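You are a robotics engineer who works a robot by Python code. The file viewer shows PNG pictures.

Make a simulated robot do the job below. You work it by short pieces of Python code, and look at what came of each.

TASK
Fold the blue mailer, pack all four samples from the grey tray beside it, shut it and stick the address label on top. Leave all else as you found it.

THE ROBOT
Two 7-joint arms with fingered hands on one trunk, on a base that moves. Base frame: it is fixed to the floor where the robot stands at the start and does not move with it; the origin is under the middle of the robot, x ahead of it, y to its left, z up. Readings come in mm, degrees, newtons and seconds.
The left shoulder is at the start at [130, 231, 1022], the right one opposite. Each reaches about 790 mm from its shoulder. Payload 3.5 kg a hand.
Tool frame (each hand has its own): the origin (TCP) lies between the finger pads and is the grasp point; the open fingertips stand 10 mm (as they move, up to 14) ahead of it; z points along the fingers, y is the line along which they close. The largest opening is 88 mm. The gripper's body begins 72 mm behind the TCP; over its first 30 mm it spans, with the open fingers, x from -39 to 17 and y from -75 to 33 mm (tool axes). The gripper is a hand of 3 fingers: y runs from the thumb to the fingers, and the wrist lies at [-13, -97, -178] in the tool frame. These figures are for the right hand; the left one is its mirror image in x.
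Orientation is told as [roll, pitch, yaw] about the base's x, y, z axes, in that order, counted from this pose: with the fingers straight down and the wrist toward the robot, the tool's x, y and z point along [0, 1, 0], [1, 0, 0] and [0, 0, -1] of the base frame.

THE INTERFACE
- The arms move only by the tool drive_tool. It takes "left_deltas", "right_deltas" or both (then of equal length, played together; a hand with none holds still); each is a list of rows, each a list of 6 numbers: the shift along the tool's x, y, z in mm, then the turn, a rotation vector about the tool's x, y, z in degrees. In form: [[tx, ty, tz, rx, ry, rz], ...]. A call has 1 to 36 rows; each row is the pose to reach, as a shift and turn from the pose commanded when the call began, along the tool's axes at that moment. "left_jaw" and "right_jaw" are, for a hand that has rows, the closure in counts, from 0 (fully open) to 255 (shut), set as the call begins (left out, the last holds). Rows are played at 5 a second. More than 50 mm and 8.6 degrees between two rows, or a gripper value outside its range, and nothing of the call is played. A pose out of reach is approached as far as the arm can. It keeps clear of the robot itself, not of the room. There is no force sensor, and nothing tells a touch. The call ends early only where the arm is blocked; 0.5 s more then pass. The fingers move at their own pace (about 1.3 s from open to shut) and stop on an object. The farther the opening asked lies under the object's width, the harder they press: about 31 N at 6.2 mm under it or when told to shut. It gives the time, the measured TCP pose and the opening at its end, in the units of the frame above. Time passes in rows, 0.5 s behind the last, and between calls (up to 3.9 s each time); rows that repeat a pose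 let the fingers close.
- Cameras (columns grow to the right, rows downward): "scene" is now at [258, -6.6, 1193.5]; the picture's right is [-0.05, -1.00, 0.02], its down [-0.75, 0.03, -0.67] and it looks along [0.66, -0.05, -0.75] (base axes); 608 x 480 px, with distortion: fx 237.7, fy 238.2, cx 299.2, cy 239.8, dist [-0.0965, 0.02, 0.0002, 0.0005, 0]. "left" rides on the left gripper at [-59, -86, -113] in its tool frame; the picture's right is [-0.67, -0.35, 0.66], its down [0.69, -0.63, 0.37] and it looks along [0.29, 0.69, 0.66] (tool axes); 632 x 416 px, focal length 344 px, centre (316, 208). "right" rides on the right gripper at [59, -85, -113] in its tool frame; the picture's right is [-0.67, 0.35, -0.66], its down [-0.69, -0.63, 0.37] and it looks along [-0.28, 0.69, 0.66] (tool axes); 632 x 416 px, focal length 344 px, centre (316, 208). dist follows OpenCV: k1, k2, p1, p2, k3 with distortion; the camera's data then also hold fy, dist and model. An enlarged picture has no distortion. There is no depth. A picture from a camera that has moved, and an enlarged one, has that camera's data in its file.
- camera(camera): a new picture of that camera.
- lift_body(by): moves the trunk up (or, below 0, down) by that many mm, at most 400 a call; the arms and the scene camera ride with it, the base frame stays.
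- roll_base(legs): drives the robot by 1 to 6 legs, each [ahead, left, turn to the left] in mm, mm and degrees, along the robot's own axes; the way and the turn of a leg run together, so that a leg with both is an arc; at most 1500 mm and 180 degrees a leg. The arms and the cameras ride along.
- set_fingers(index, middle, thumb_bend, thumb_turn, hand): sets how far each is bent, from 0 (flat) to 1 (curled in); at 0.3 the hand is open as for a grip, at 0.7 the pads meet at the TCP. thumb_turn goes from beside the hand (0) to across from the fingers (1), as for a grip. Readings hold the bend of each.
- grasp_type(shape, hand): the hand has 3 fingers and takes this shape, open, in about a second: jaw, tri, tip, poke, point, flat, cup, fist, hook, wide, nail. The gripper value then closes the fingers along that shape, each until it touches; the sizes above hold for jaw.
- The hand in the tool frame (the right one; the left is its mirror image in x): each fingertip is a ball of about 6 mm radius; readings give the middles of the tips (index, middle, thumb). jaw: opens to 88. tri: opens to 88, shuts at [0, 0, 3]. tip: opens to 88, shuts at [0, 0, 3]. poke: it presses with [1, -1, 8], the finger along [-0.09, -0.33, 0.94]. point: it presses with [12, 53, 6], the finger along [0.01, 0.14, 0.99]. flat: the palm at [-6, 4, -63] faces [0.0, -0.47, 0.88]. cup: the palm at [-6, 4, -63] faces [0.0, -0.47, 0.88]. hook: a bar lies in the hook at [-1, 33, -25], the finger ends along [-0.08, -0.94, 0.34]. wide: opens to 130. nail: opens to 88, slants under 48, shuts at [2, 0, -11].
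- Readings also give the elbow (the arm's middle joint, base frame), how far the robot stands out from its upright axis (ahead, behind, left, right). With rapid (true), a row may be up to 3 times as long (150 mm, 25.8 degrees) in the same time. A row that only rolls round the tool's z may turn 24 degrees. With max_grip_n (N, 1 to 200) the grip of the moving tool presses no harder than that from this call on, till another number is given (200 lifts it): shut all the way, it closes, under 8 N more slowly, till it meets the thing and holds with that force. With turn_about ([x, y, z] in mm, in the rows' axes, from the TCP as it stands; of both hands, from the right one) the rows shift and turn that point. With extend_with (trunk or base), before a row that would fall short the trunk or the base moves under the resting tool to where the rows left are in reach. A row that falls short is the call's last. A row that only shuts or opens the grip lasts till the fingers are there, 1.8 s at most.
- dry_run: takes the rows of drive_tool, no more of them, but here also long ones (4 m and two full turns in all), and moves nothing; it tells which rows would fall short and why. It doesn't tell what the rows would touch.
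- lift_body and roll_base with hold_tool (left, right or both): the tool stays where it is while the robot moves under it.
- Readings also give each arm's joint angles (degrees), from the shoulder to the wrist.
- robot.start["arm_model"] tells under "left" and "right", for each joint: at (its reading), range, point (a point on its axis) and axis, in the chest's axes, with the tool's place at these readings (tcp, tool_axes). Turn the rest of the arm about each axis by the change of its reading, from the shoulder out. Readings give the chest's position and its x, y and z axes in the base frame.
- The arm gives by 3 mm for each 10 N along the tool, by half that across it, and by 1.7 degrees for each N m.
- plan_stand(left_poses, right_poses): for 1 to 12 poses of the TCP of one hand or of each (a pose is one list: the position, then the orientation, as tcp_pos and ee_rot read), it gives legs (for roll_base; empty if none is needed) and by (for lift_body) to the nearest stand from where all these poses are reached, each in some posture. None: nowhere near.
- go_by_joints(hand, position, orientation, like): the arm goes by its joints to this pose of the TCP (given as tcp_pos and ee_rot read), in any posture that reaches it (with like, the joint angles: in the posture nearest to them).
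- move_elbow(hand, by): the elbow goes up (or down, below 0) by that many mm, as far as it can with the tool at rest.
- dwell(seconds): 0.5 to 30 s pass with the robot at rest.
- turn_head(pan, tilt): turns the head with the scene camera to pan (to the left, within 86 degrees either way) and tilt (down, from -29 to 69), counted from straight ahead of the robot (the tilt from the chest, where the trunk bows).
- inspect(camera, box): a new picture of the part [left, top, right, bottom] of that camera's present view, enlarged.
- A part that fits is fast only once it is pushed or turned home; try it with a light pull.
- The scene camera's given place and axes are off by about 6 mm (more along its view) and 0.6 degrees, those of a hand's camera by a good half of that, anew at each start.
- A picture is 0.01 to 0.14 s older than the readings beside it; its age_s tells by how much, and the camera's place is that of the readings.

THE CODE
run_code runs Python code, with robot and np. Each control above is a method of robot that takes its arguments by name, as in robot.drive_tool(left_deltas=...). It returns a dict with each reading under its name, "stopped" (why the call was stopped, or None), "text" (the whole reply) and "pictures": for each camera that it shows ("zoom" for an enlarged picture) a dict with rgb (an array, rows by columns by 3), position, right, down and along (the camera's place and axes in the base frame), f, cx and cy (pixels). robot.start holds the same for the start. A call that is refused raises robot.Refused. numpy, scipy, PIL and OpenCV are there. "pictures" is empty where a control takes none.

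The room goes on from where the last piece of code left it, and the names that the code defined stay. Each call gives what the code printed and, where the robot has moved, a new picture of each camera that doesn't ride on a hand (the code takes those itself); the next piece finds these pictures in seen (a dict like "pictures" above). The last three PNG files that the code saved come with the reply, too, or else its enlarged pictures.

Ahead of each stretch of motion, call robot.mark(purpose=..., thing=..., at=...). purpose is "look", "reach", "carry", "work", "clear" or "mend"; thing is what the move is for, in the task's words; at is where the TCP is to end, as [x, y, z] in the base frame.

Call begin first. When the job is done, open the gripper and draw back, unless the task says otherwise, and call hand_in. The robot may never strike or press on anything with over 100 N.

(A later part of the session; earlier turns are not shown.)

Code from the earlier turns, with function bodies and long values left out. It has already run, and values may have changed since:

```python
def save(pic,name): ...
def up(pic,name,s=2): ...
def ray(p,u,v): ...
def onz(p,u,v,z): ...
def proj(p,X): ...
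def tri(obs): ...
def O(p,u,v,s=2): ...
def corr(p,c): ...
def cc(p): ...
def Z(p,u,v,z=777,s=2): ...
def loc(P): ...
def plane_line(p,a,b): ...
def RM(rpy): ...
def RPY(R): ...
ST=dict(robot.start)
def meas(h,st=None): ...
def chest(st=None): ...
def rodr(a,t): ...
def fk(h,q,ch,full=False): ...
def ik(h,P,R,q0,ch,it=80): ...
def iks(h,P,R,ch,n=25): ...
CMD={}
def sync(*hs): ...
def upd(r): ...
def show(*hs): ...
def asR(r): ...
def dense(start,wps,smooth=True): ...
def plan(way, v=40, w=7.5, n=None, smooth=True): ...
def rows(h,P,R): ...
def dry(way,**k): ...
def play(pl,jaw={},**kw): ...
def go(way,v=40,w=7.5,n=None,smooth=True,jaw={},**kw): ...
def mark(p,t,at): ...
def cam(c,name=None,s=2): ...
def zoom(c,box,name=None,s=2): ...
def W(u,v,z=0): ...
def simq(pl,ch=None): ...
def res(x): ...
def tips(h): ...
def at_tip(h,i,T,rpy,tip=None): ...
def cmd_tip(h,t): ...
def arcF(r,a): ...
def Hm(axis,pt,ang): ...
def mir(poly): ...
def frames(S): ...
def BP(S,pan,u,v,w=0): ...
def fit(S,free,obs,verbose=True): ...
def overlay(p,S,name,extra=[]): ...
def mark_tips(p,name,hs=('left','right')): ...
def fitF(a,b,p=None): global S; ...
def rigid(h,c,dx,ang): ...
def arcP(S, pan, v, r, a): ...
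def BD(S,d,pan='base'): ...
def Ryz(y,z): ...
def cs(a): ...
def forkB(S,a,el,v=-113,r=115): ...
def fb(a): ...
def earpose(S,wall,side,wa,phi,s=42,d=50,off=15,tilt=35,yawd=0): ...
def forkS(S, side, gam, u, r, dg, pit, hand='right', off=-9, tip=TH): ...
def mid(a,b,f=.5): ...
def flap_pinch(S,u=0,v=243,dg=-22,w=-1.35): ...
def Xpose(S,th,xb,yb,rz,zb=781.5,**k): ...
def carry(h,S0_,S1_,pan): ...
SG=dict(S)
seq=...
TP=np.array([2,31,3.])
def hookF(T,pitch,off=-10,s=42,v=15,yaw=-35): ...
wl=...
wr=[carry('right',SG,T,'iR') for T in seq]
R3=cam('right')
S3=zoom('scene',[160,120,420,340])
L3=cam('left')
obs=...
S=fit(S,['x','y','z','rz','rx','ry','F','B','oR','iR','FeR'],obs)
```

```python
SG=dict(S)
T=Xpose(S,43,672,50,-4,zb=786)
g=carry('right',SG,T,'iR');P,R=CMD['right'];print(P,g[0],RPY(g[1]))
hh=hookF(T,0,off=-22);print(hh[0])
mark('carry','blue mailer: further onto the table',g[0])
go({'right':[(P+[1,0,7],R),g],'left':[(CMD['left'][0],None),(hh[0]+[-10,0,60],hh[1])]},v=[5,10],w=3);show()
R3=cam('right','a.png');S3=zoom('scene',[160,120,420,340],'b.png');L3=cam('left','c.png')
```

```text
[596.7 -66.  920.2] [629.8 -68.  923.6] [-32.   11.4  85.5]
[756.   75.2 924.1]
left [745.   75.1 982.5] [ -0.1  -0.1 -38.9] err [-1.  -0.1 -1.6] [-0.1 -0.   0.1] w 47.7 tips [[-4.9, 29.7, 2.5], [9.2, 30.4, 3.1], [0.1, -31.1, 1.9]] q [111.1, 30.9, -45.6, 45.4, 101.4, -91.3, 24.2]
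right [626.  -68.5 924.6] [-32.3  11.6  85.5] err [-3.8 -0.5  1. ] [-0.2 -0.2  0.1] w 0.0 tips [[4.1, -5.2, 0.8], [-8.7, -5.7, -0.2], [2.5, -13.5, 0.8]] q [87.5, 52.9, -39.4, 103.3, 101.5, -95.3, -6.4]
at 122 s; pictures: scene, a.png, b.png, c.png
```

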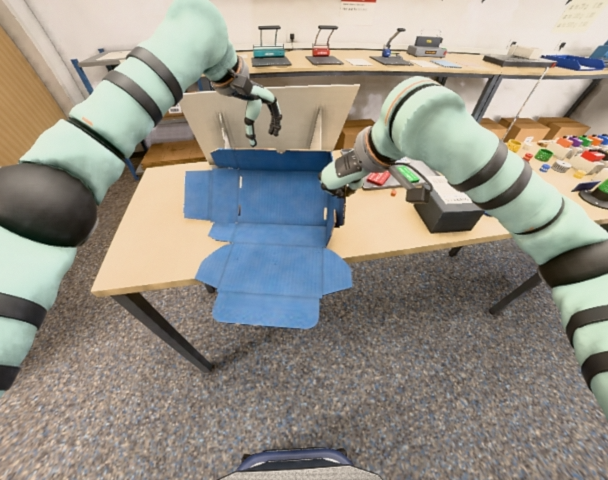

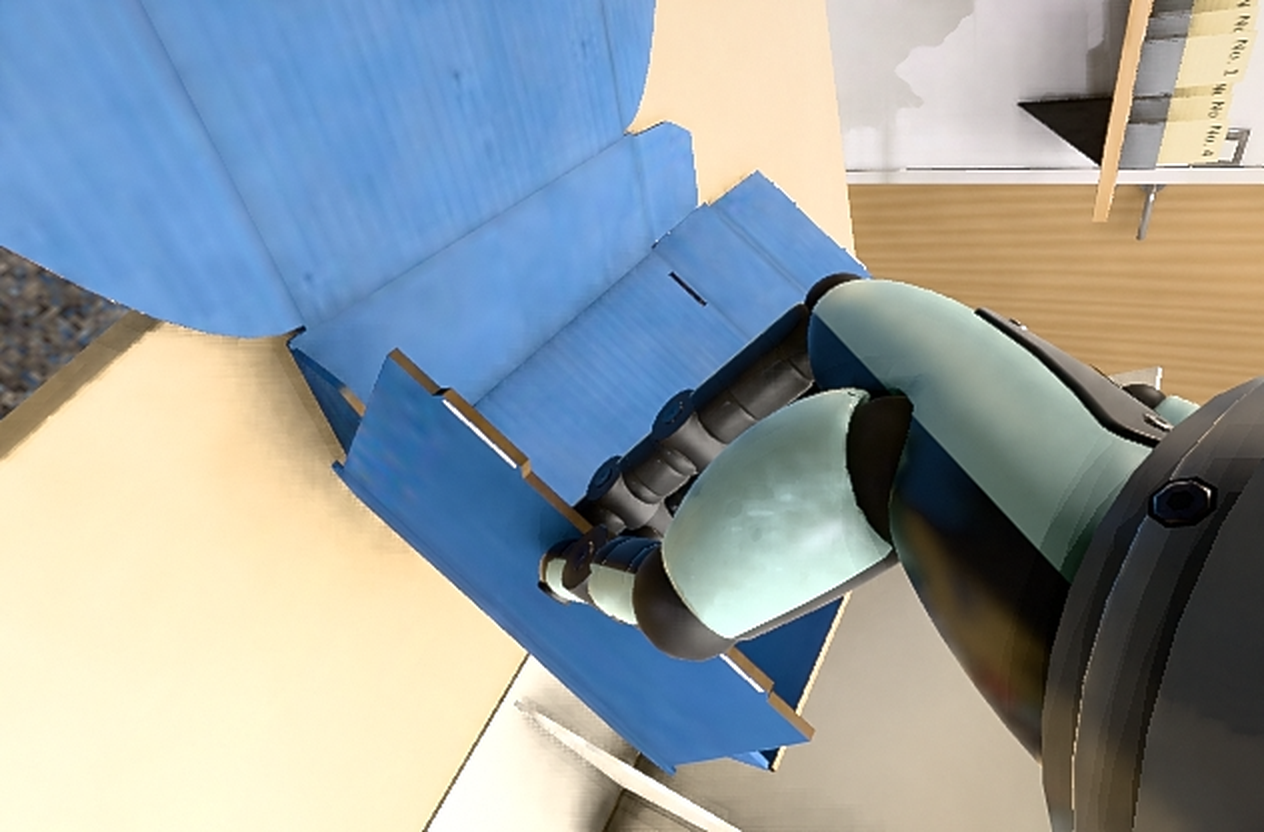

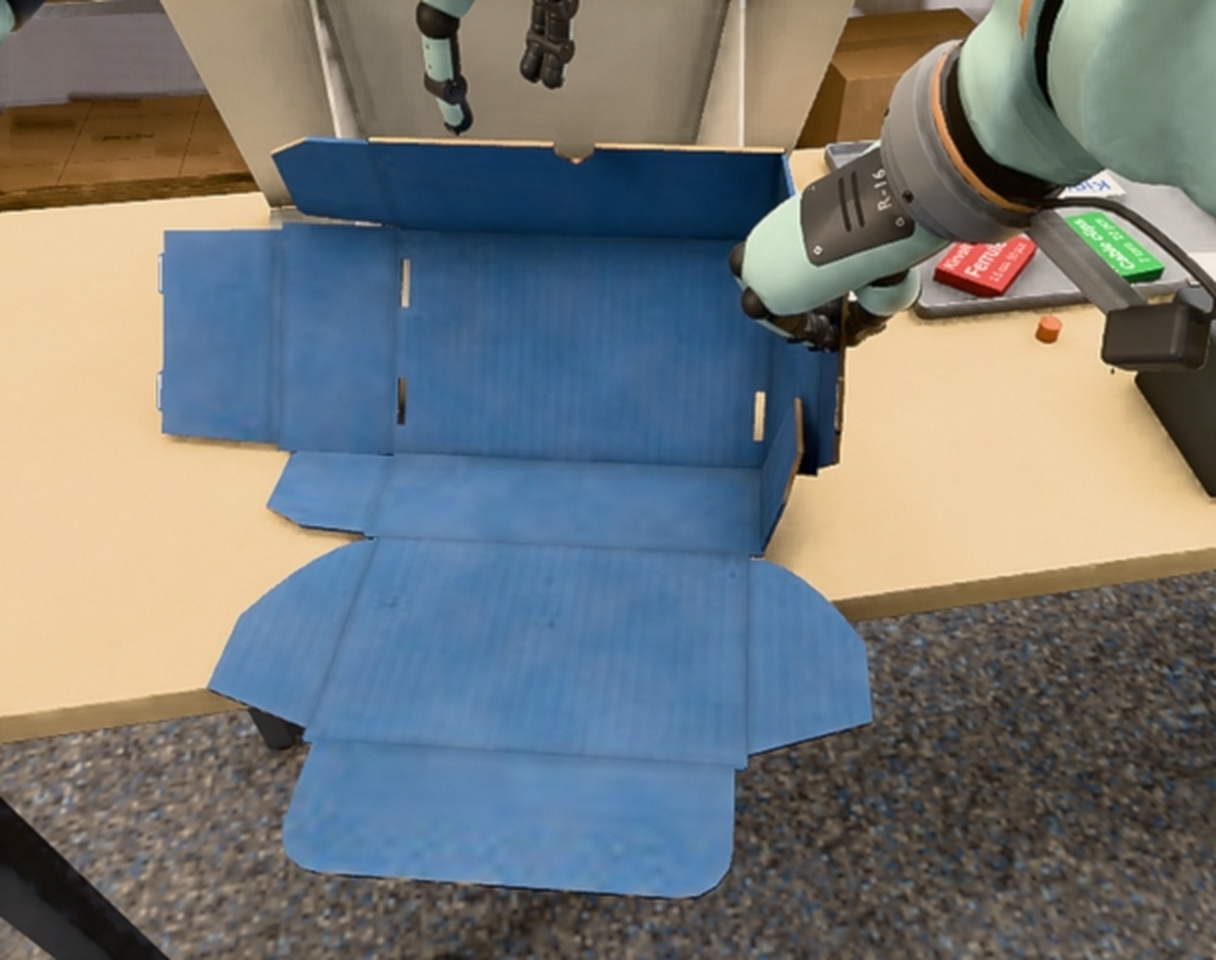

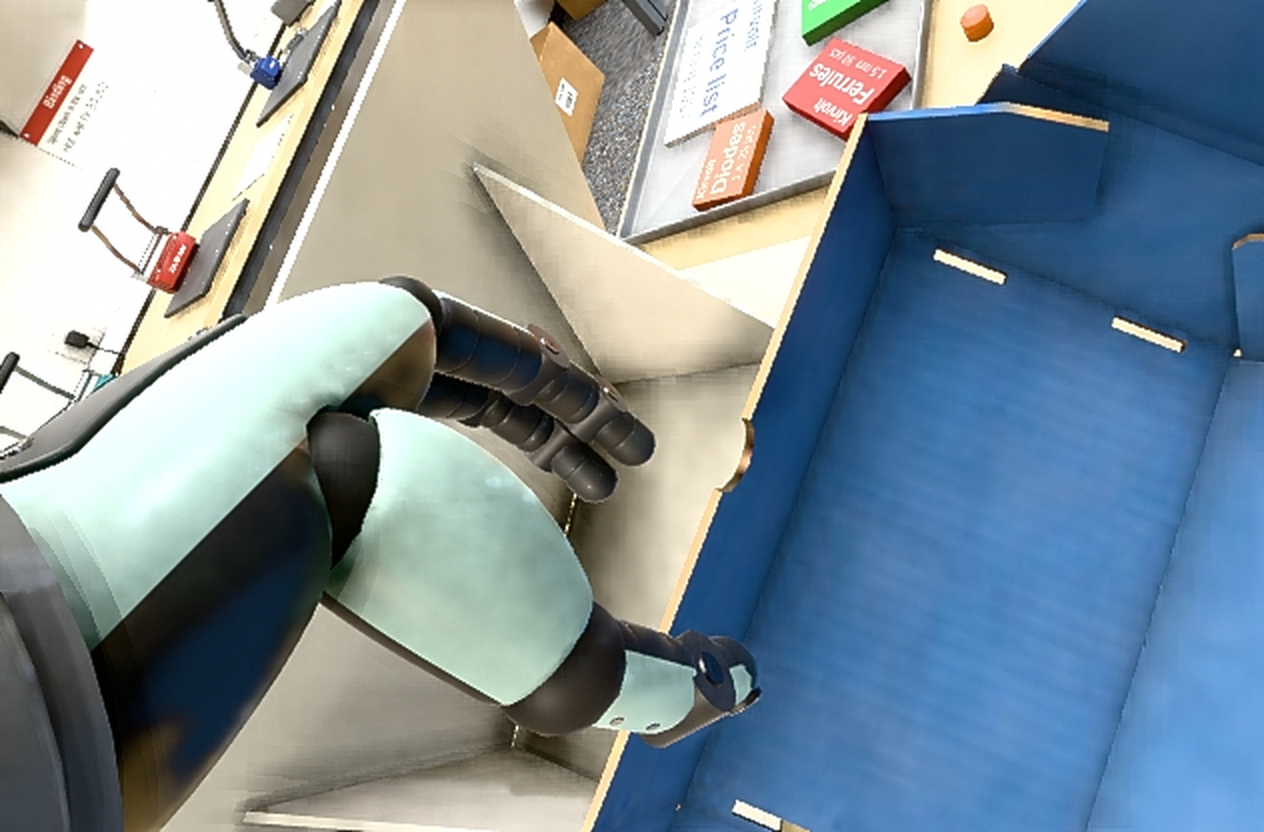

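```python
obs=[(('lid',-266.3,-103.2),S3,747,768),(('lid',-266.3,103.2),S3,303,741),(('dR',-238.3,-161.6),S3,872,720),(('BeL',-117,173.3),S3,266,506),(('F',134.8,11),S3,554,148),(('F',134.8,-11),S3,595,149),(('iL',-61.3,255.4),S3,162,432),(('iL',61.3,255.4),S3,164,231),(('base',-49.2,109.7),S3,397,424),(('base',-49.2,-109.7),S3,763,441),(('B',-136.3,-111),S3,763,556),(('B',-136.3,111),S3,364,535),(('iR',-61.3,-255.4),R3,398,346),(('iL',-61.3,255.4),R3,757,170),(('B',-136.3,-111),R3,288,343),(('F',134.8,11),L3,723,491),(('F',134.8,-111),L3,868,116),(('base',49.2,-105),L3,933,260)]
S4=dict(T); S4['oL']=0
S4=fit(S4,['x','y','z','rx','ry','rz','F','B','lid','oR','iR','oL'],obs)
print({k:round(float(v),1) for k,v in S4.items()})
overlay(S3,S4,'a'); overlay(R3,S4,'b'); overlay(L3,S4,'c')
show()
```

```text
{'x': 732.7, 'y': 43.2, 'z': 831.5, 'rz': -5.7, 'ry': -46.4, 'rx': -1.7, 'F': 59.6, 'B': 48.4, 'FeL': -5.0, 'FeR': 75.8, 'lid': 0.1, 'dR': 1.3, 'BeR': 76.3, 'BeL': 0.0, 'dL': -7.2, 'oR': 80.9, 'bR': 8.0, 'iR': -7.2, 'oL': 0.8} res [1. 2. 1. 1. 2. 2. 2. 1. 2. 2. 2. 2. 1. 2. 7. 1. 1. 4.]
{'x': 732.7, 'y': 43.2, 'z': 831.5, 'rz': -5.7, 'ry': -46.4, 'rx': -1.7, 'F': 59.6, 'B': 48.4, 'FeL': -5.0, 'FeR': 75.8, 'lid': 0.1, 'dR': 1.3, 'BeR': 76.3, 'BeL': 0.0, 'dL': -7.2, 'oR': 80.9, 'bR': 8.0, 'iR': -7.2, 'oL': 0.8}
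Traceback (most recent call last):
  File "code62", line 5, in <module>
    overlay(S3,S4,'a'); overlay(R3,S4,'b'); overlay(L3,S4,'c')
    ~~~~~~~^^^^^^^^^^^
  File "code24", line 43, in overlay
    Image.fromarray(im).save(name)
    ~~~~~~~~~~~~~~~~~~~~~~~~^^^^^^
ValueError: unknown file extension:
at 122 s; pictures: none, as the robot has not moved
```

```python
overlay(S3,S4,'a.png'); overlay(R3,S4,'b.png'); overlay(L3,S4,'c.png')
show()
print(BP(S4,'base',-66.5,0),BP(S4,'base',-66.5,115),BP(S4,'base',-66.5,-115),BP(S4,'lid',-266,0))
print(tips('right'),tips('left'))
```

```text
left [745.   75.1 982.5] [ -0.1  -0.1 -38.9] err [-1.  -0.1 -1.6] [-0.1 -0.   0.1] w 47.7 tips [[-4.9, 29.7, 2.5], [9.2, 30.4, 3.1], [0.1, -31.1, 1.9]] q [111.1, 30.9, -45.6, 45.4, 101.4, -91.3, 24.2]
right [626.  -68.5 924.6] [-32.3  11.6  85.5] err [-3.8 -0.5  1. ] [-0.2 -0.2  0.1] w 0.0 tips [[4.1, -5.2, 0.8], [-8.7, -5.7, -0.2], [2.5, -13.5, 0.8]] q [87.5, 52.9, -39.4, 103.3, 101.5, -95.3, -6.4]
[687.5  47.7 783.8] [701.2 160.7 781.6] [673.8 -65.3 786.1] [491.6  71.6 791. ]
[[622.5 -73.9 922.8]
 [632.9 -73.7 930.5]
 [623.3 -82.  925.3]] [[765.   52.6 980.1]
 [774.4  63.2 979.4]
 [720.9  94.7 980.5]]
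at 122 s; pictures: a.png, b.png, c.png
```

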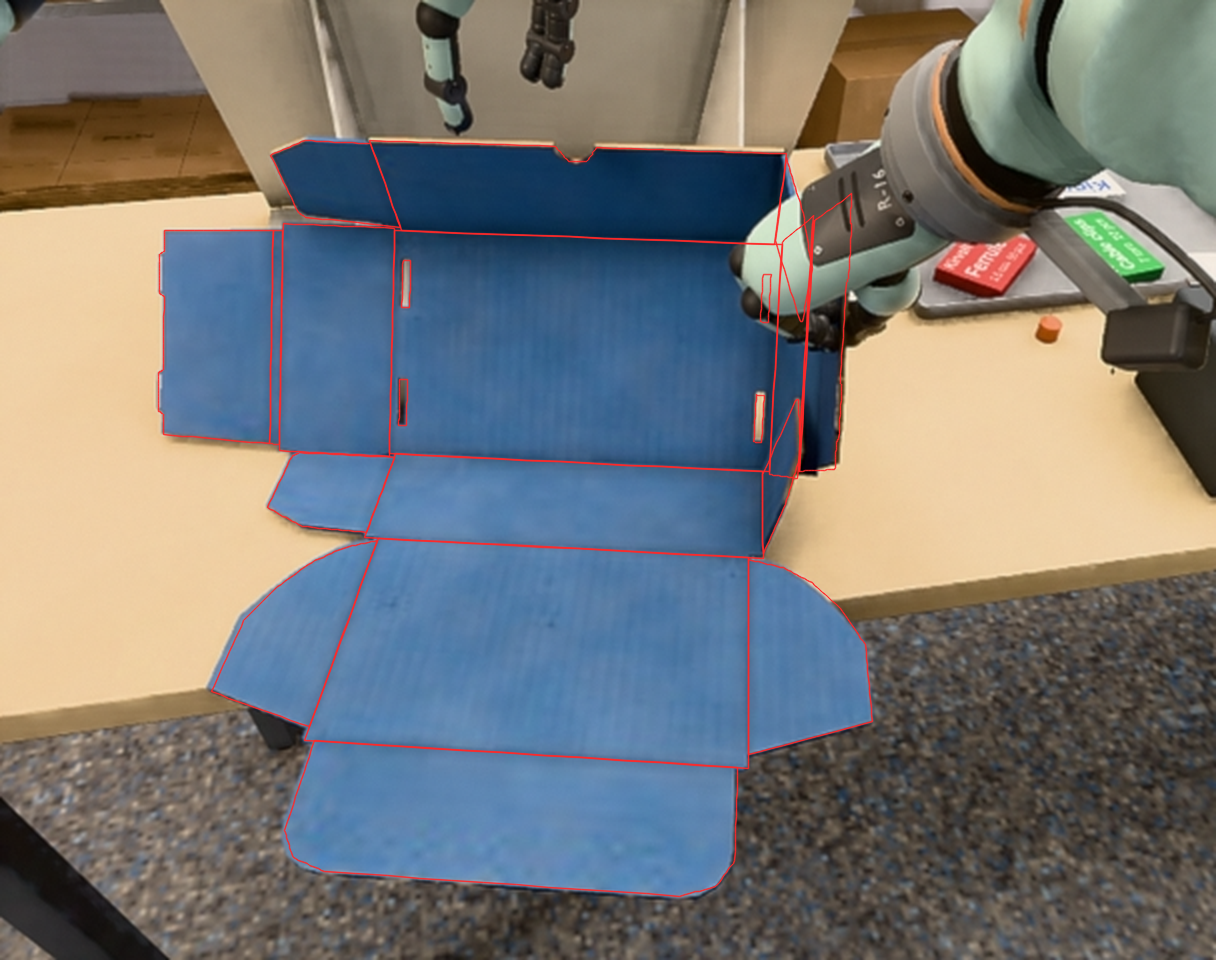

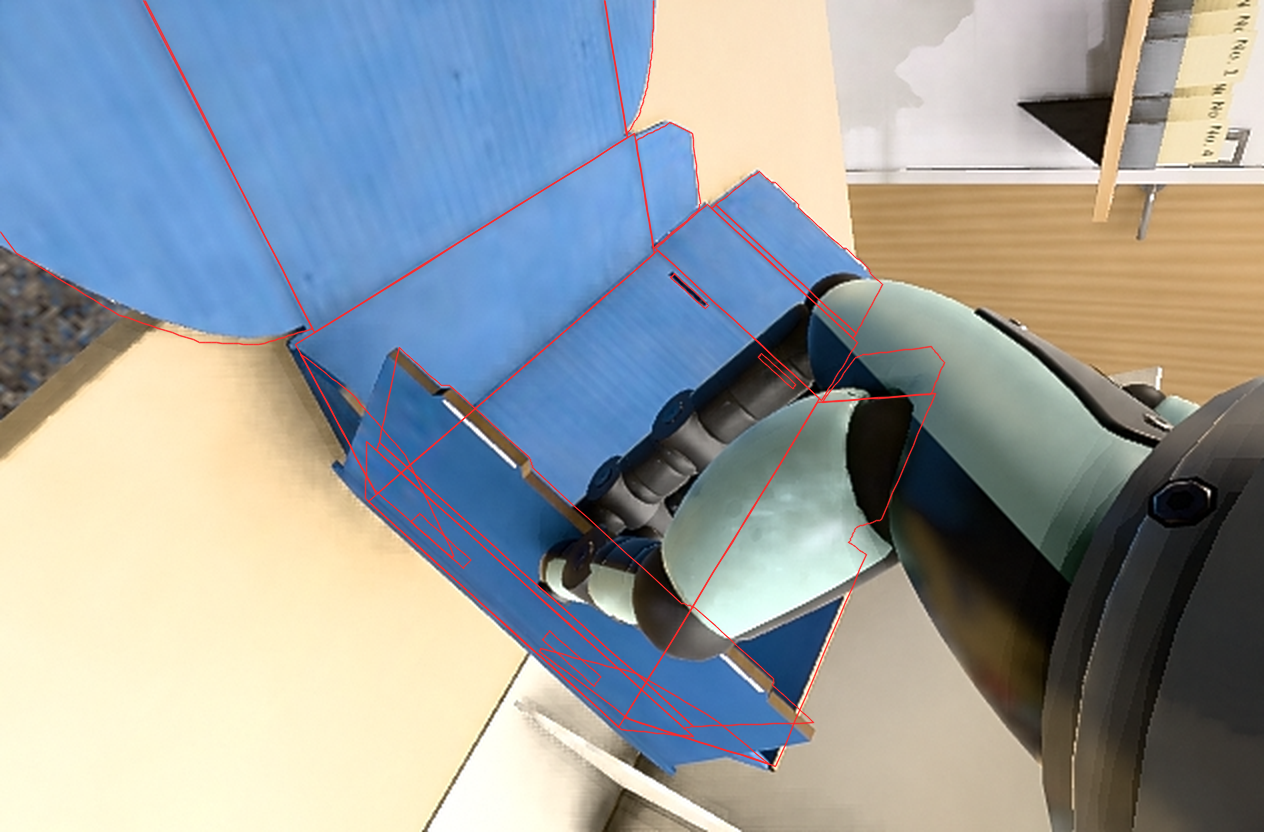

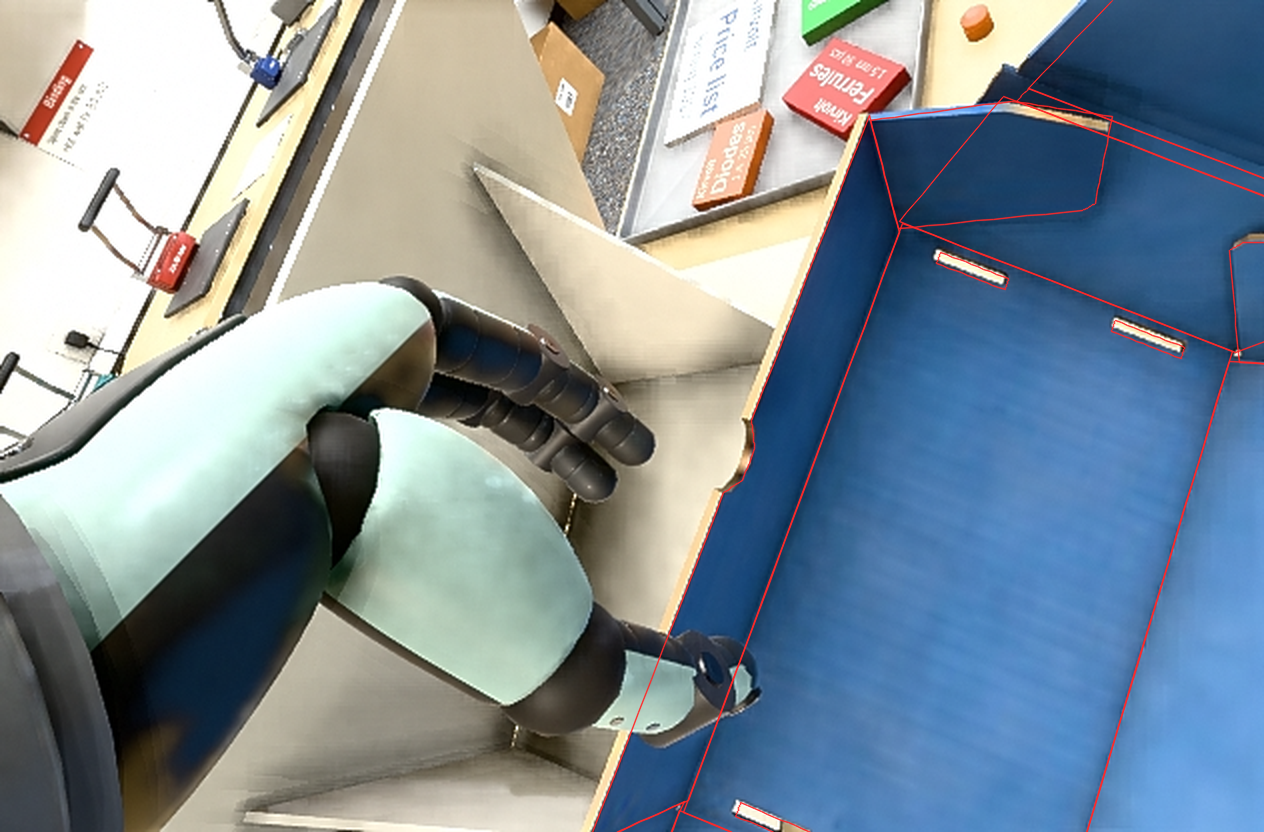

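```python
S=S4; SG=dict(S4)
xb,yb=687.0,47.7
def XS(th,F,**k): return Xpose(SG,th,xb,yb,-5.5,zb=781.5,F=F,B=th,**k)
A0=dict(SG)
T1=XS(58,64);T2=XS(72,76);T3=XS(82,85);T4=XS(90,90)
L0=hookF(A0,0,off=-12)
for nm,(P,R) in dict(L0=L0,L1=hookF(T1,-8,off=-8),L2=hookF(T2,-18,off=-7),L3=hookF(T3,-26,off=-6),L4=hookF(T4,-30,off=-5)).items():
    print(nm,P.round(1),RPY(R).round(1),'thumb',(P+R@np.array([0,-31,2])).round(0),'fing',(P+R@TP).round(0),'wrist',(P+R@[13,-97,-178]).round(0),'cam',(P+R@[-59,-86,-113]).round(0))
for T_ in (T1,T2,T3,T4):
    P,R=carry('right',SG,T_,'iR');print(P.round(1),RPY(R).round(1),'z',R[:,2].round(2),'y',R[:,1].round(2),'wrist',(P+R@[-13,-97,-178]).round(0),'cam',(P+R@[59,-85,-113]).round(0))
print(BP(A0,'F',134.8,15),BP(T4,'F',134.8,15))
way={'left':[L0,hookF(T1,-8,off=-8),hookF(T2,-18,off=-7),hookF(T3,-26,off=-6),hookF(T4,-30,off=-5)],'right':[CMD['right']]+[carry('right',SG,t,'iR') for t in (T1,T2,T3,T4)]}
dry(way,v=20,w=5); simq(plan(way,v=20,w=5))
```

```text
L0 [754.9  73.  925.2] [  0.    0.  -40.7] thumb [731.  93. 923.] fing [780.  54. 922.] wrist [ 690.  146. 1103.] cam [ 651.   84. 1038.]
L1 [717.7  75.9 931.3] [ -0.   -8.  -40.5] thumb [695.  96. 925.] fing [743.  57. 933.] wrist [ 634.  164. 1094.] cam [ 603.   97. 1031.]
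L2 [673.1  79.8 927.9] [  0.  -18.  -40.5] thumb [651.  99. 916.] fing [697.  62. 935.] wrist [ 570.  185. 1067.] cam [ 546.  111. 1009.]
L3 [644.2  81.9 916.1] [ -0.  -26.  -40.5] thumb [624.  99. 901.] fing [668.  64. 927.] wrist [ 527.  199. 1034.] cam [509. 119. 980.]
L4 [624.2  83.4 905.2] [  0.  -30.  -40.5] thumb [605. 100. 888.] fing [647.  66. 918.] wrist [ 501.  206. 1011.] cam [486. 124. 960.]
[605.3 -69.6 907.4] [-43.8  10.5  84.7] z [ 0.7 -0.2 -0.7] y [ 0.1  1.  -0.2] wrist [ 485. -129. 1060.] cam [ 478. -134.  963.]
[577.1 -66.9 886.7] [-58.1  10.3  82.2] z [ 0.8 -0.2 -0.5] y [ 0.1  1.  -0.2] wrist [ 424. -123. 1007.] cam [ 440. -131.  911.]
[560.4 -65.3 868. ] [-68.2   9.7  80.4] z [ 0.9 -0.2 -0.4] y [ 0.2  1.  -0.2] wrist [ 388. -120.  961.] cam [ 421. -129.  870.]
[549.5 -64.2 851.1] [-76.3   9.   79.1] z [ 0.9 -0.2 -0.2] y [ 0.2  1.  -0.2] wrist [ 366. -118.  921.] cam [ 411. -128.  834.]
[761.2  57.  943.9] [621.1  69.  913.2]
12 rows: every row is in reach
left fingertips at the last pose, as now bent (base frame): [[640.0, 61.0, 917.0], [650.0, 71.0, 918.0], [603.0, 99.0, 888.0]]
right fingertips at the last pose, as now bent (base frame): [[546.0, -70.0, 849.0], [548.0, -70.0, 861.0], [545.0, -79.0, 852.0]]
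left 0 [109.1  28.8 -45.8  42.   99.4 -87.5  19.6] 0.1 [ 444.   272.2 1042.6]
left 4 [ 98.4  37.9 -45.7  67.   94.1 -80.   28.1] 0.0 [ 437.7  334.5 1000.8]
left 8 [ 83.9  49.8 -41.7  99.3  78.2 -67.6  42.2] 0.0 [403.4 412.5 956.5]
left 11 [ 71.5  52.7 -37.6 114.   61.8 -59.8  49. ] 0.0 [371.8 443.1 914.4]
right 0 [ 87.   52.1 -39.3 101.5 101.  -94.7  -8.1] 0.0 [ 403.5 -346.7  977. ]
right 4 [ 79.8  54.7 -37.4 114.1  88.5 -89.5  -6.9] 0.0 [ 386.1 -368.1  953.6]
right 8 [ 65.4  54.4 -39.  133.5  55.7 -86.1  -2. ] 0.0 [ 351.9 -386.4  896.8]
right 11 [ 52.9  51.4 -45.1 139.1  23.7 -80.   -4.3] 0.1 [ 313.2 -389.6  843.9]
at 122 s; pictures: scene
```

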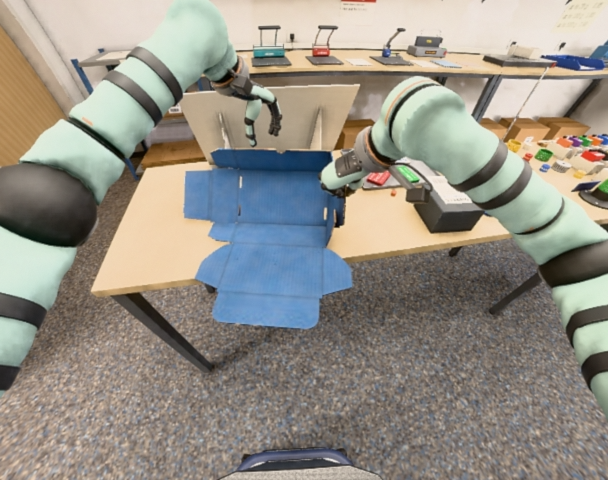

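```python
mark('work','blue mailer',hookF(T2,-18,off=-7)[0])
way={'left':[L0,hookF(T1,-8,off=-8),hookF(T2,-18,off=-7)],'right':[CMD['right']]+[carry('right',SG,t,'iR') for t in (T1,T2)]}
RG0=CMD['right']
def carry0(T_):
    M=frames(T_)['iR']@np.linalg.inv(frames(SG)['iR']);P,R=RG0;return (M[:3,:3]@P+M[:3,3],M[:3,:3]@R)
go(way,v=[25,14,14],w=4); show()
R4=cam('right');L4=cam('left');S4p=zoom('scene',[160,120,420,340])
overlay(S4p,T2,'a.png'); overlay(R4,T2,'b.png'); overlay(L4,T2,'c.png')
```

```text
left [671.8  78.2 927.8] [  0.  -17.9 -40.4] err [-1.3 -1.6 -0.1] [0.1 0.1 0.1] w 48.7 tips [[-5.1, 29.8, 2.0], [9.2, 30.4, 3.1], [0.1, -31.1, 1.9]] q [86.9, 48.9, -42.6, 96.0, 81.8, -70.7, 41.7]
right [574.5 -66.3 886.4] [-57.9  10.3  82.2] err [-2.6  0.6 -0.3] [-0.   0.2  0. ] w 0.0 tips [[4.1, -5.2, 0.8], [-8.7, -5.7, -0.2], [2.5, -13.5, 0.8]] q [68.7, 55.3, -38.3, 131.9, 62.8, -87.3, -1.2]
at 125 s; pictures: scene, a.png, b.png, c.png
```

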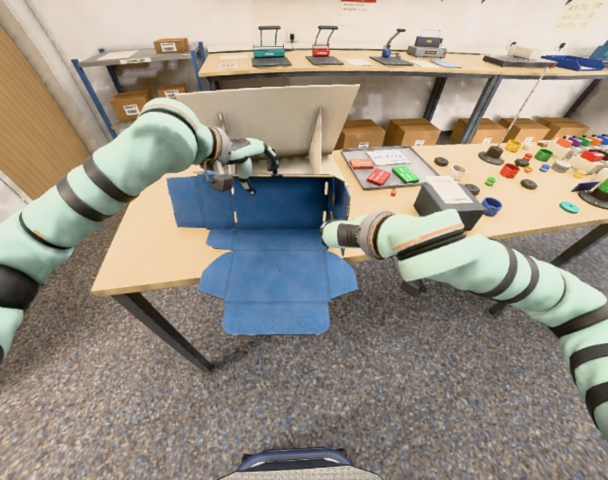

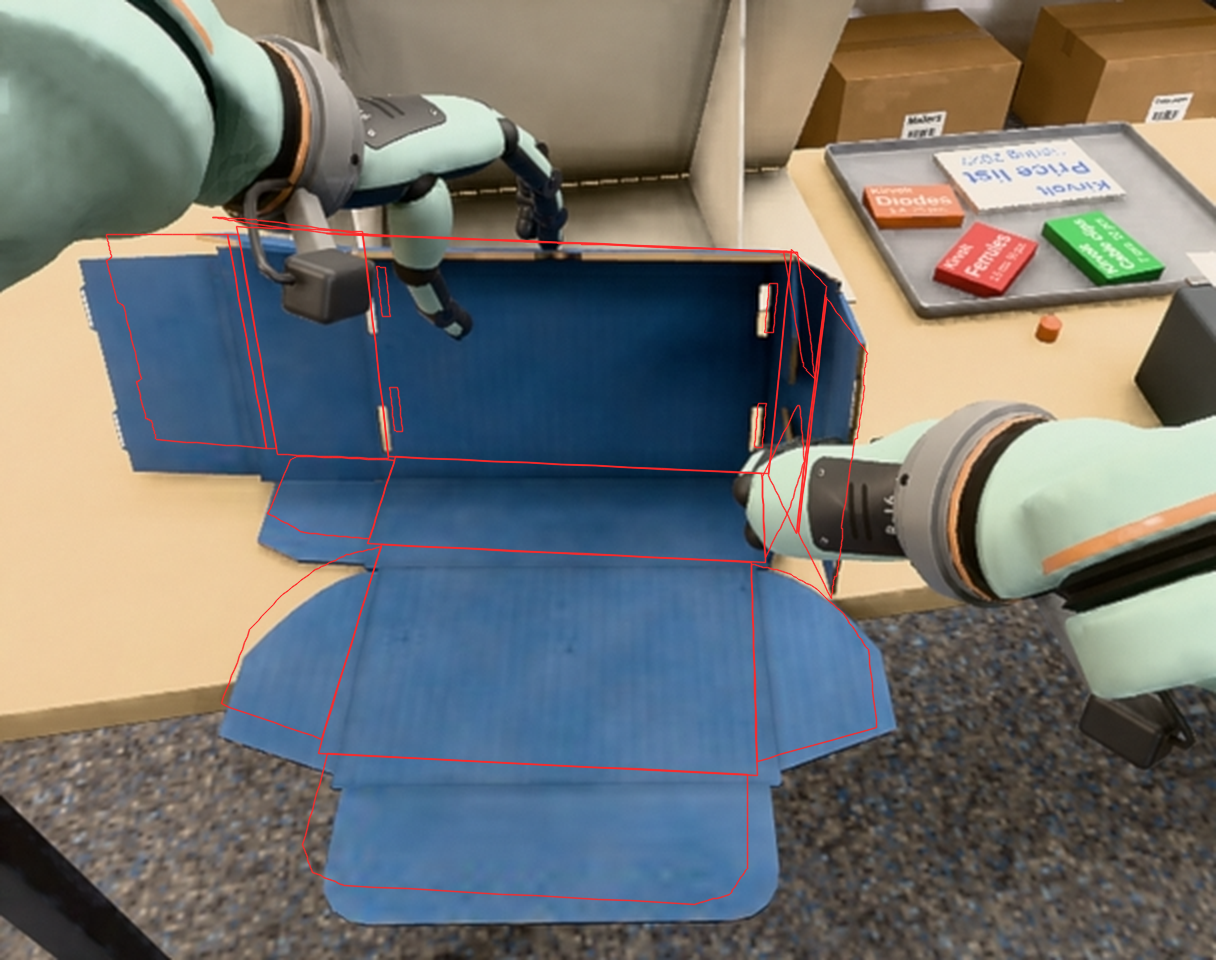

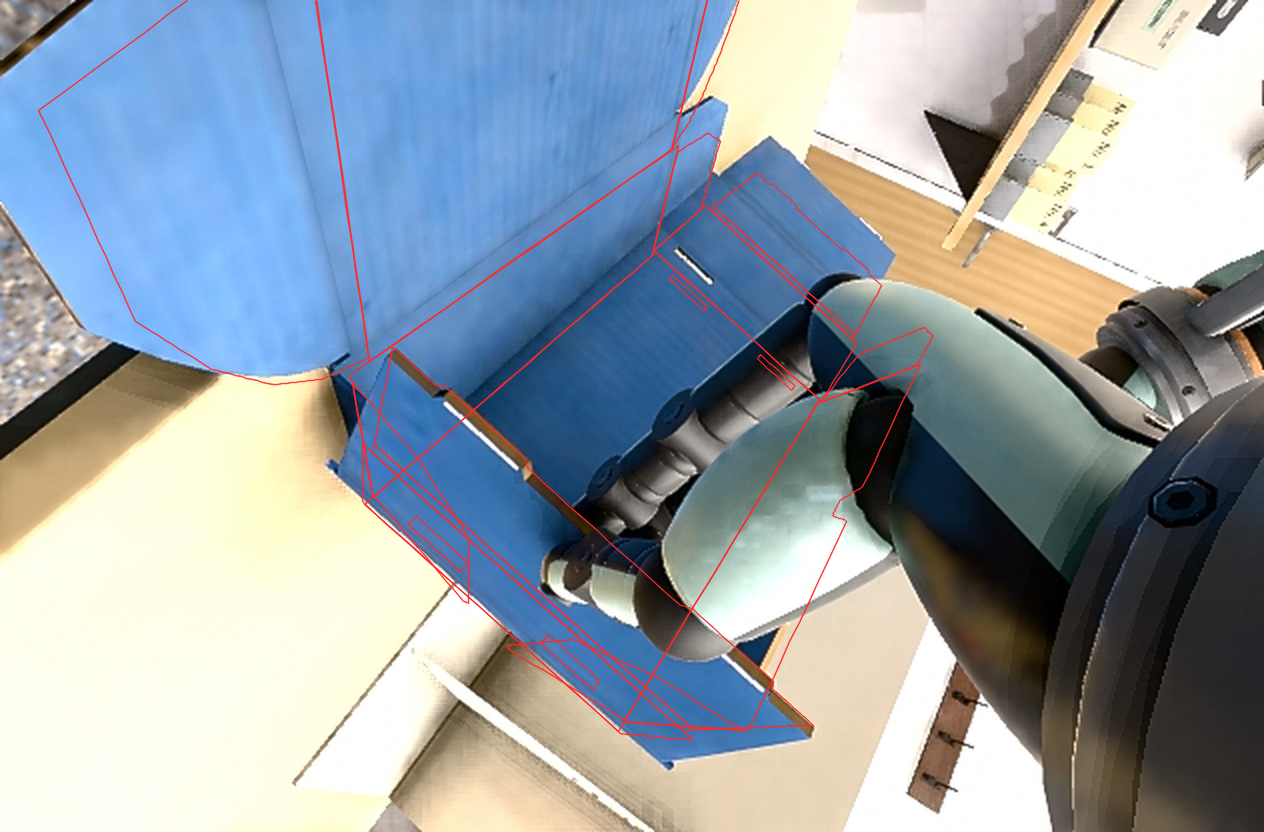

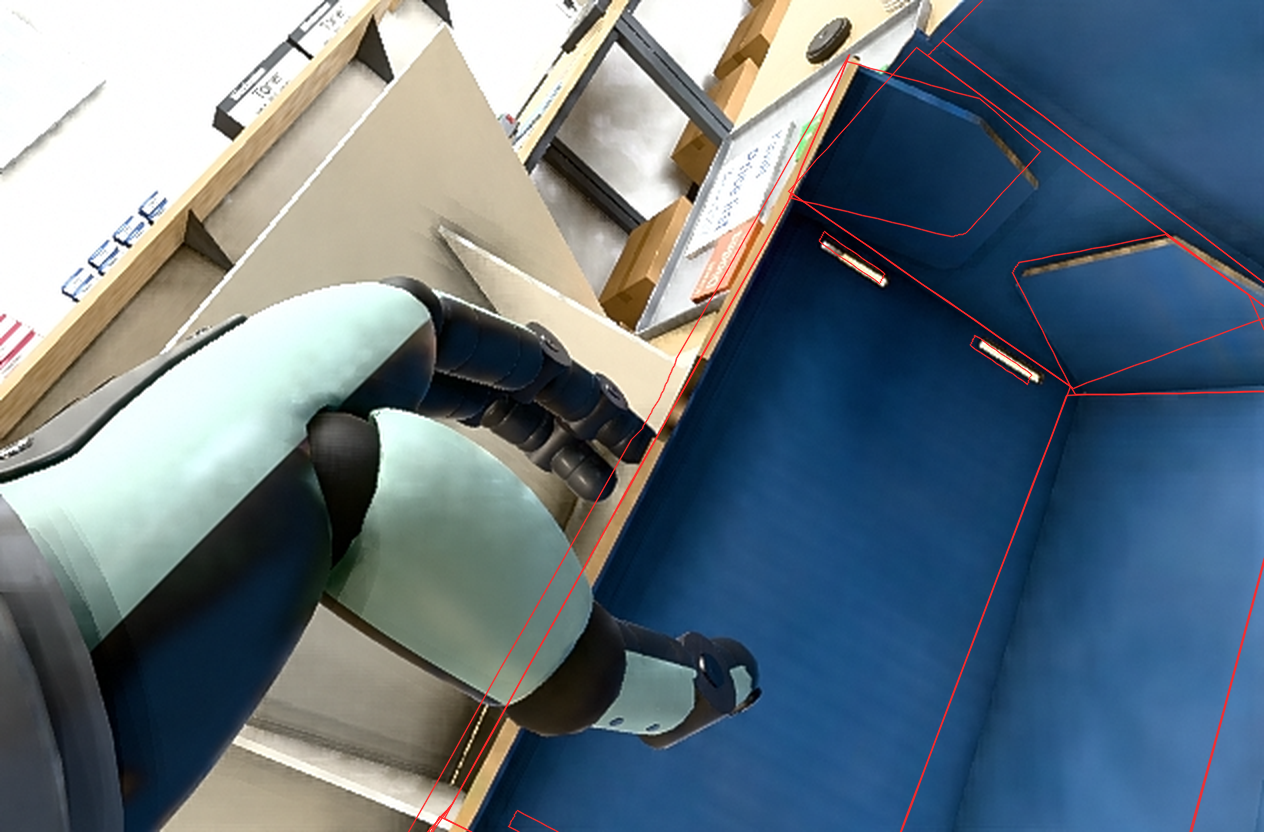

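```python
obs=[(('lid',-266.3,-103.2),S4p,779,785),(('lid',-266.3,103.2),S4p,330,788),(('dR',-238.3,-161.6),S4p,895,729),(('BeL',-117,173.3),S4p,259,543),(('iL',-61.3,255.4),S4p,132,470),(('iL',61.3,255.4),S4p,80,260),(('F',134.8,-111),S4p,787,259),(('F',134.8,-111),L4,857,62),(('base',49.2,-105),L4,822,249),(('base',-49.2,-105),L4,1038,384),(('iL',-61.3,255.4),R4,770,138),(('BeL',-117,173.3),R4,727,105),(('B',-136.3,-111),R4,335,368),(('iR',-61.3,-255.4),R4,398,346),(('oR',-68,-183),R4,335,463),(('FeR',117,-173.3),L4,1037,188),(('BeR',-117,-173.3),L4,1165,238)]
S5=fit(dict(T2,rz=-2),['x','y','z','rx','ry','rz','F','B','lid','oR','iR','oL','FeR','BeR'],obs)
overlay(S4p,S5,'a.png'); overlay(R4,S5,'b.png'); overlay(L4,S5,'c.png')
print(BP(S5,'base',-66.5,0),BP(S5,'base',-66.5,115),BP(S5,'base',-66.5,-115),BP(S5,'lid',-266,0))
Mi=np.linalg.inv(frames(S5)['F'])
for t in tips('left'): print((Mi@np.r_[t,1])[:3].round(1))
```

```text
{'x': 698.2, 'y': 49.5, 'z': 842.7, 'rz': -2.3, 'ry': -70.8, 'rx': 0.5, 'F': 77.6, 'B': 71.6, 'FeL': -5.0, 'FeR': 86.5, 'lid': -1.1, 'dR': 1.3, 'BeR': 80.3, 'BeL': 0.0, 'dL': -7.2, 'oR': 74.1, 'bR': 8.0, 'iR': 13.3, 'oL': 1.0} res [1. 2. 1. 2. 4. 1. 9. 1. 3. 6. 2. 3. 7. 1. 0. 3. 6.]
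[676.6  50.3 780.6] [680.3 164.1 780.9] [672.8 -63.4 780.3] [479.2  56.8 781. ]
[107.9   6.1 -10.2]
[ 99.1  16.9 -14.6]
[134.2  46.7  28.2]
at 125 s; pictures: a.png, b.png, c.png
```

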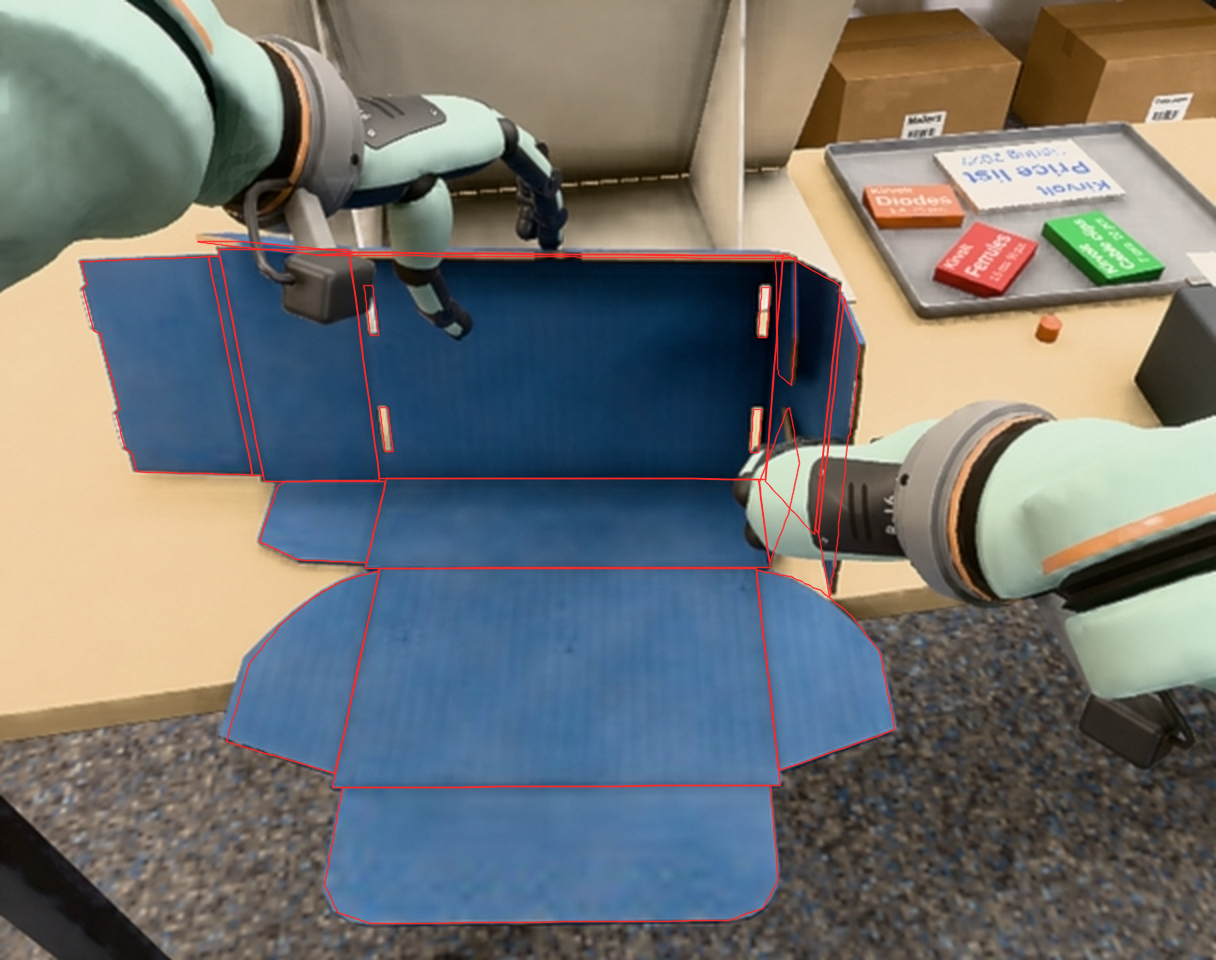

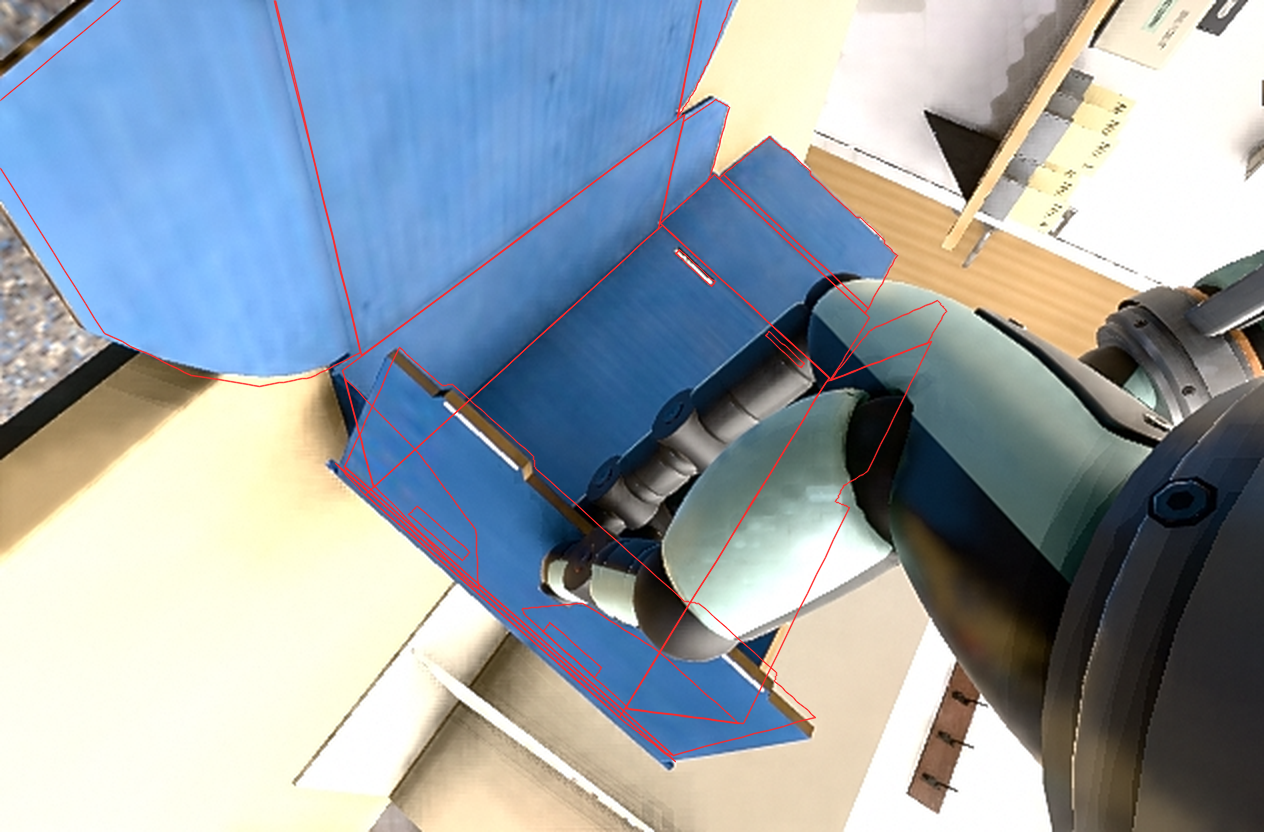

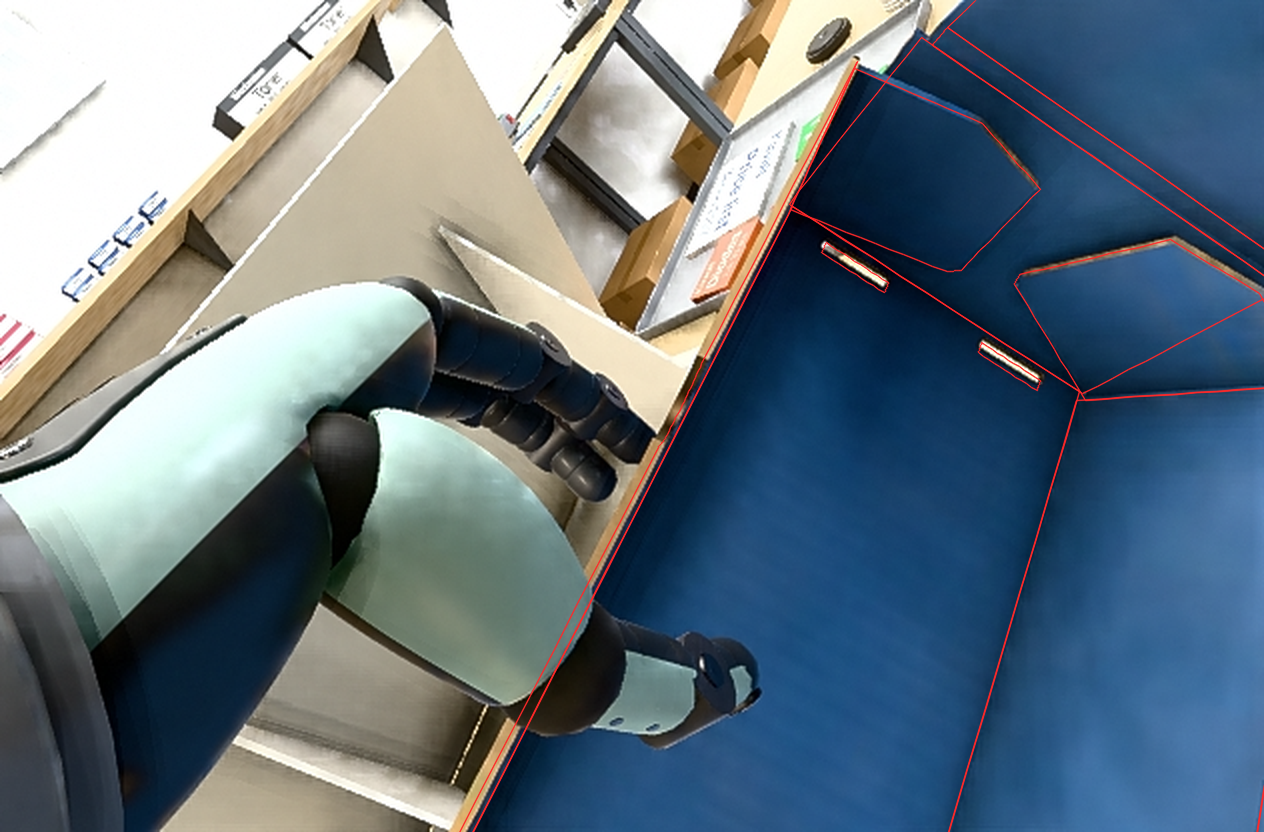

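```python
S=S5
xb,yb,rzb=676.6,50.3,-2.3
def XS(th,F,**k): return Xpose(S5,th,xb,yb,rzb,zb=780.6,F=F,B=th,lid=0,**k)
TI=np.array([-5,29.8,2.3])
def pressF(T_,pitch,w,s=41.5,v=6,yaw=-40.5): return at_tip('left',0,BP(T_,'F',66.5+s,v,w),[0,pitch,yaw],TI)
Ta=XS(80,84,oR=84,iR=5);Tb=XS(88,89,oR=88,iR=2);Tc=XS(91,91.5,oR=88,iR=2)
way={'left':[pressF(Ta,-17,-8.5),pressF(Tb,-15,-8),pressF(Tc,-15,-5.5)],'right':[carry('right',S5,t,'iR') for t in (Ta,Tb,Tc)]}
print(CMD['left'][0],pressF(S5,-18,-10.2)[0])
for h in way:
    for P,R in way[h]: print(h,P.round(1),RPY(R).round(1))
dry(way,v=12,w=4); simq(plan(way,v=12,w=4))
print([ (j['range']) for j in robot.start['arm_model']['right']['joints']] if 'joints' in robot.start['arm_model']['right'] else robot.start['arm_model']['right'])
```

```text
[673.1  79.8 927.9] [671.6  78.1 928.1]
left [643.6  79.6 923.2] [  0.  -17.  -40.5]
left [621.8  80.6 916.8] [  0.  -15.  -40.5]
left [614.2  80.9 910.4] [  0.  -15.  -40.5]
right [559.2 -51.2 870.6] [-67.4   9.6  78.5]
right [548.  -44.7 854. ] [-75.4   8.3  76.3]
right [544.3 -44.6 847.4] [-78.4   7.7  75.9]
6 rows: every row is in reach
left fingertips at the last pose, as now bent (base frame): [[631.0, 56.0, 915.0], [642.0, 67.0, 915.0], [590.0, 99.0, 900.0]]
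right fingertips at the last pose, as now bent (base frame): [[541.0, -51.0, 845.0], [543.0, -50.0, 858.0], [539.0, -59.0, 848.0]]
left 0 [ 86.5  49.2 -42.8  97.   81.9 -71.1  42.3] 0.0 [407.2 405.8 965. ]
left 4 [ 85.4  52.4 -43.9 106.1  82.5 -75.3  50.5] 0.1 [399.3 420.9 966.6]
left 5 [ 84.3  53.  -44.1 108.4  81.4 -75.3  52. ] 0.2 [396.3 424.8 963.1]
right 0 [ 66.9  53.1 -40.1 133.1  55.7 -88.2  -0. ] 0.0 [ 356.9 -379.3  896.4]
right 4 [ 58.2  46.7 -49.1 137.7  25.5 -89.5   2.6] 0.0 [ 335.7 -363.5  842.5]
right 5 [ 56.   46.6 -51.6 137.8  17.6 -87.2   2.5] 0.0 [ 327.  -365.6  834. ]
{'at': [8.05, 95.58, 50.74, 132.23, 128.67, -110.29, 83.59], 'range': [[-66.0, 170.0], [-23.0, 147.0], [-147.0, 147.0], [2.0, 144.0], [-164.0, 164.0], [-164.0, 164.0], [-172.0, 172.0]], 'point': [[35.8, -172.1, 0.4], [38.6, -239.5, 0.7], [41.1, -329.3, 9.7], [61.8, -536.1, 55.3], [105.8, -487.5, 125.4], [176.6, -343.2, 234.7], [222.4, -343.2, 204.1]], 'axis': [[-0.0014, -0.9551, 0.2963], [-0.9896, -0.0412, -0.1375], [0.0275, -0.9946, 0.1], [-0.8554, 0.0283, 0.5171], [0.3644, 0.7424, 0.5622], [0.8939, -0.0966, 0.4378], [0.8315, -0.0009, -0.5555]], 'slides': [False, False, False, False, False, False, False], 'tcp': [326.7, -330.7, 98.7], 'tool_axes': [[0.0004, 1.0, -0.001], [0.9441, 0.0, 0.3298], [0.3298, -0.0011, -0.9441]]}
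at 125 s; pictures: scene
```

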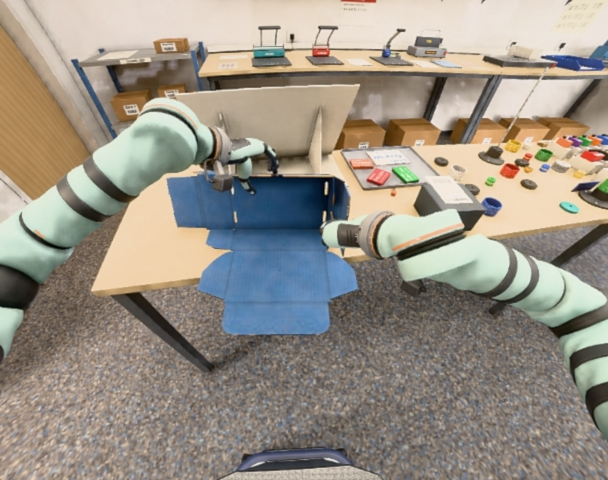

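```python
mark('work','blue mailer',way['left'][-1][0])
go(way,v=[12,10,6],w=4); show()
R5=cam('right');L5=cam('left');S5p=zoom('scene',[160,120,420,340])
overlay(S5p,Tc,'a.png'); overlay(R5,Tc,'b.png'); overlay(L5,Tc,'c.png')
```

```text
left [612.7  81.3 914.1] [  0.2 -15.7 -40.6] err [-1.5  0.4  3.7] [-0.3 -0.7 -0. ] w 49.9 tips [[-3.8, 30.8, 3.0], [9.1, 32.2, 2.6], [0.1, -31.1, 1.9]] q [84.3, 53.8, -43.7, 110.1, 81.1, -75.5, 53.2]
right [541.7 -43.6 849.1] [-78.4   7.5  76.2] err [-2.6  1.   1.7] [ 0.2 -0.1  0.3] w 0.0 tips [[3.8, -3.7, 1.4], [-8.4, -4.5, 1.4], [1.6, -14.3, 1.1]] q [56.1, 46.7, -52.1, 138.9, 17.6, -88.3, 3.2]
at 127 s; pictures: scene, a.png, b.png, c.png
```

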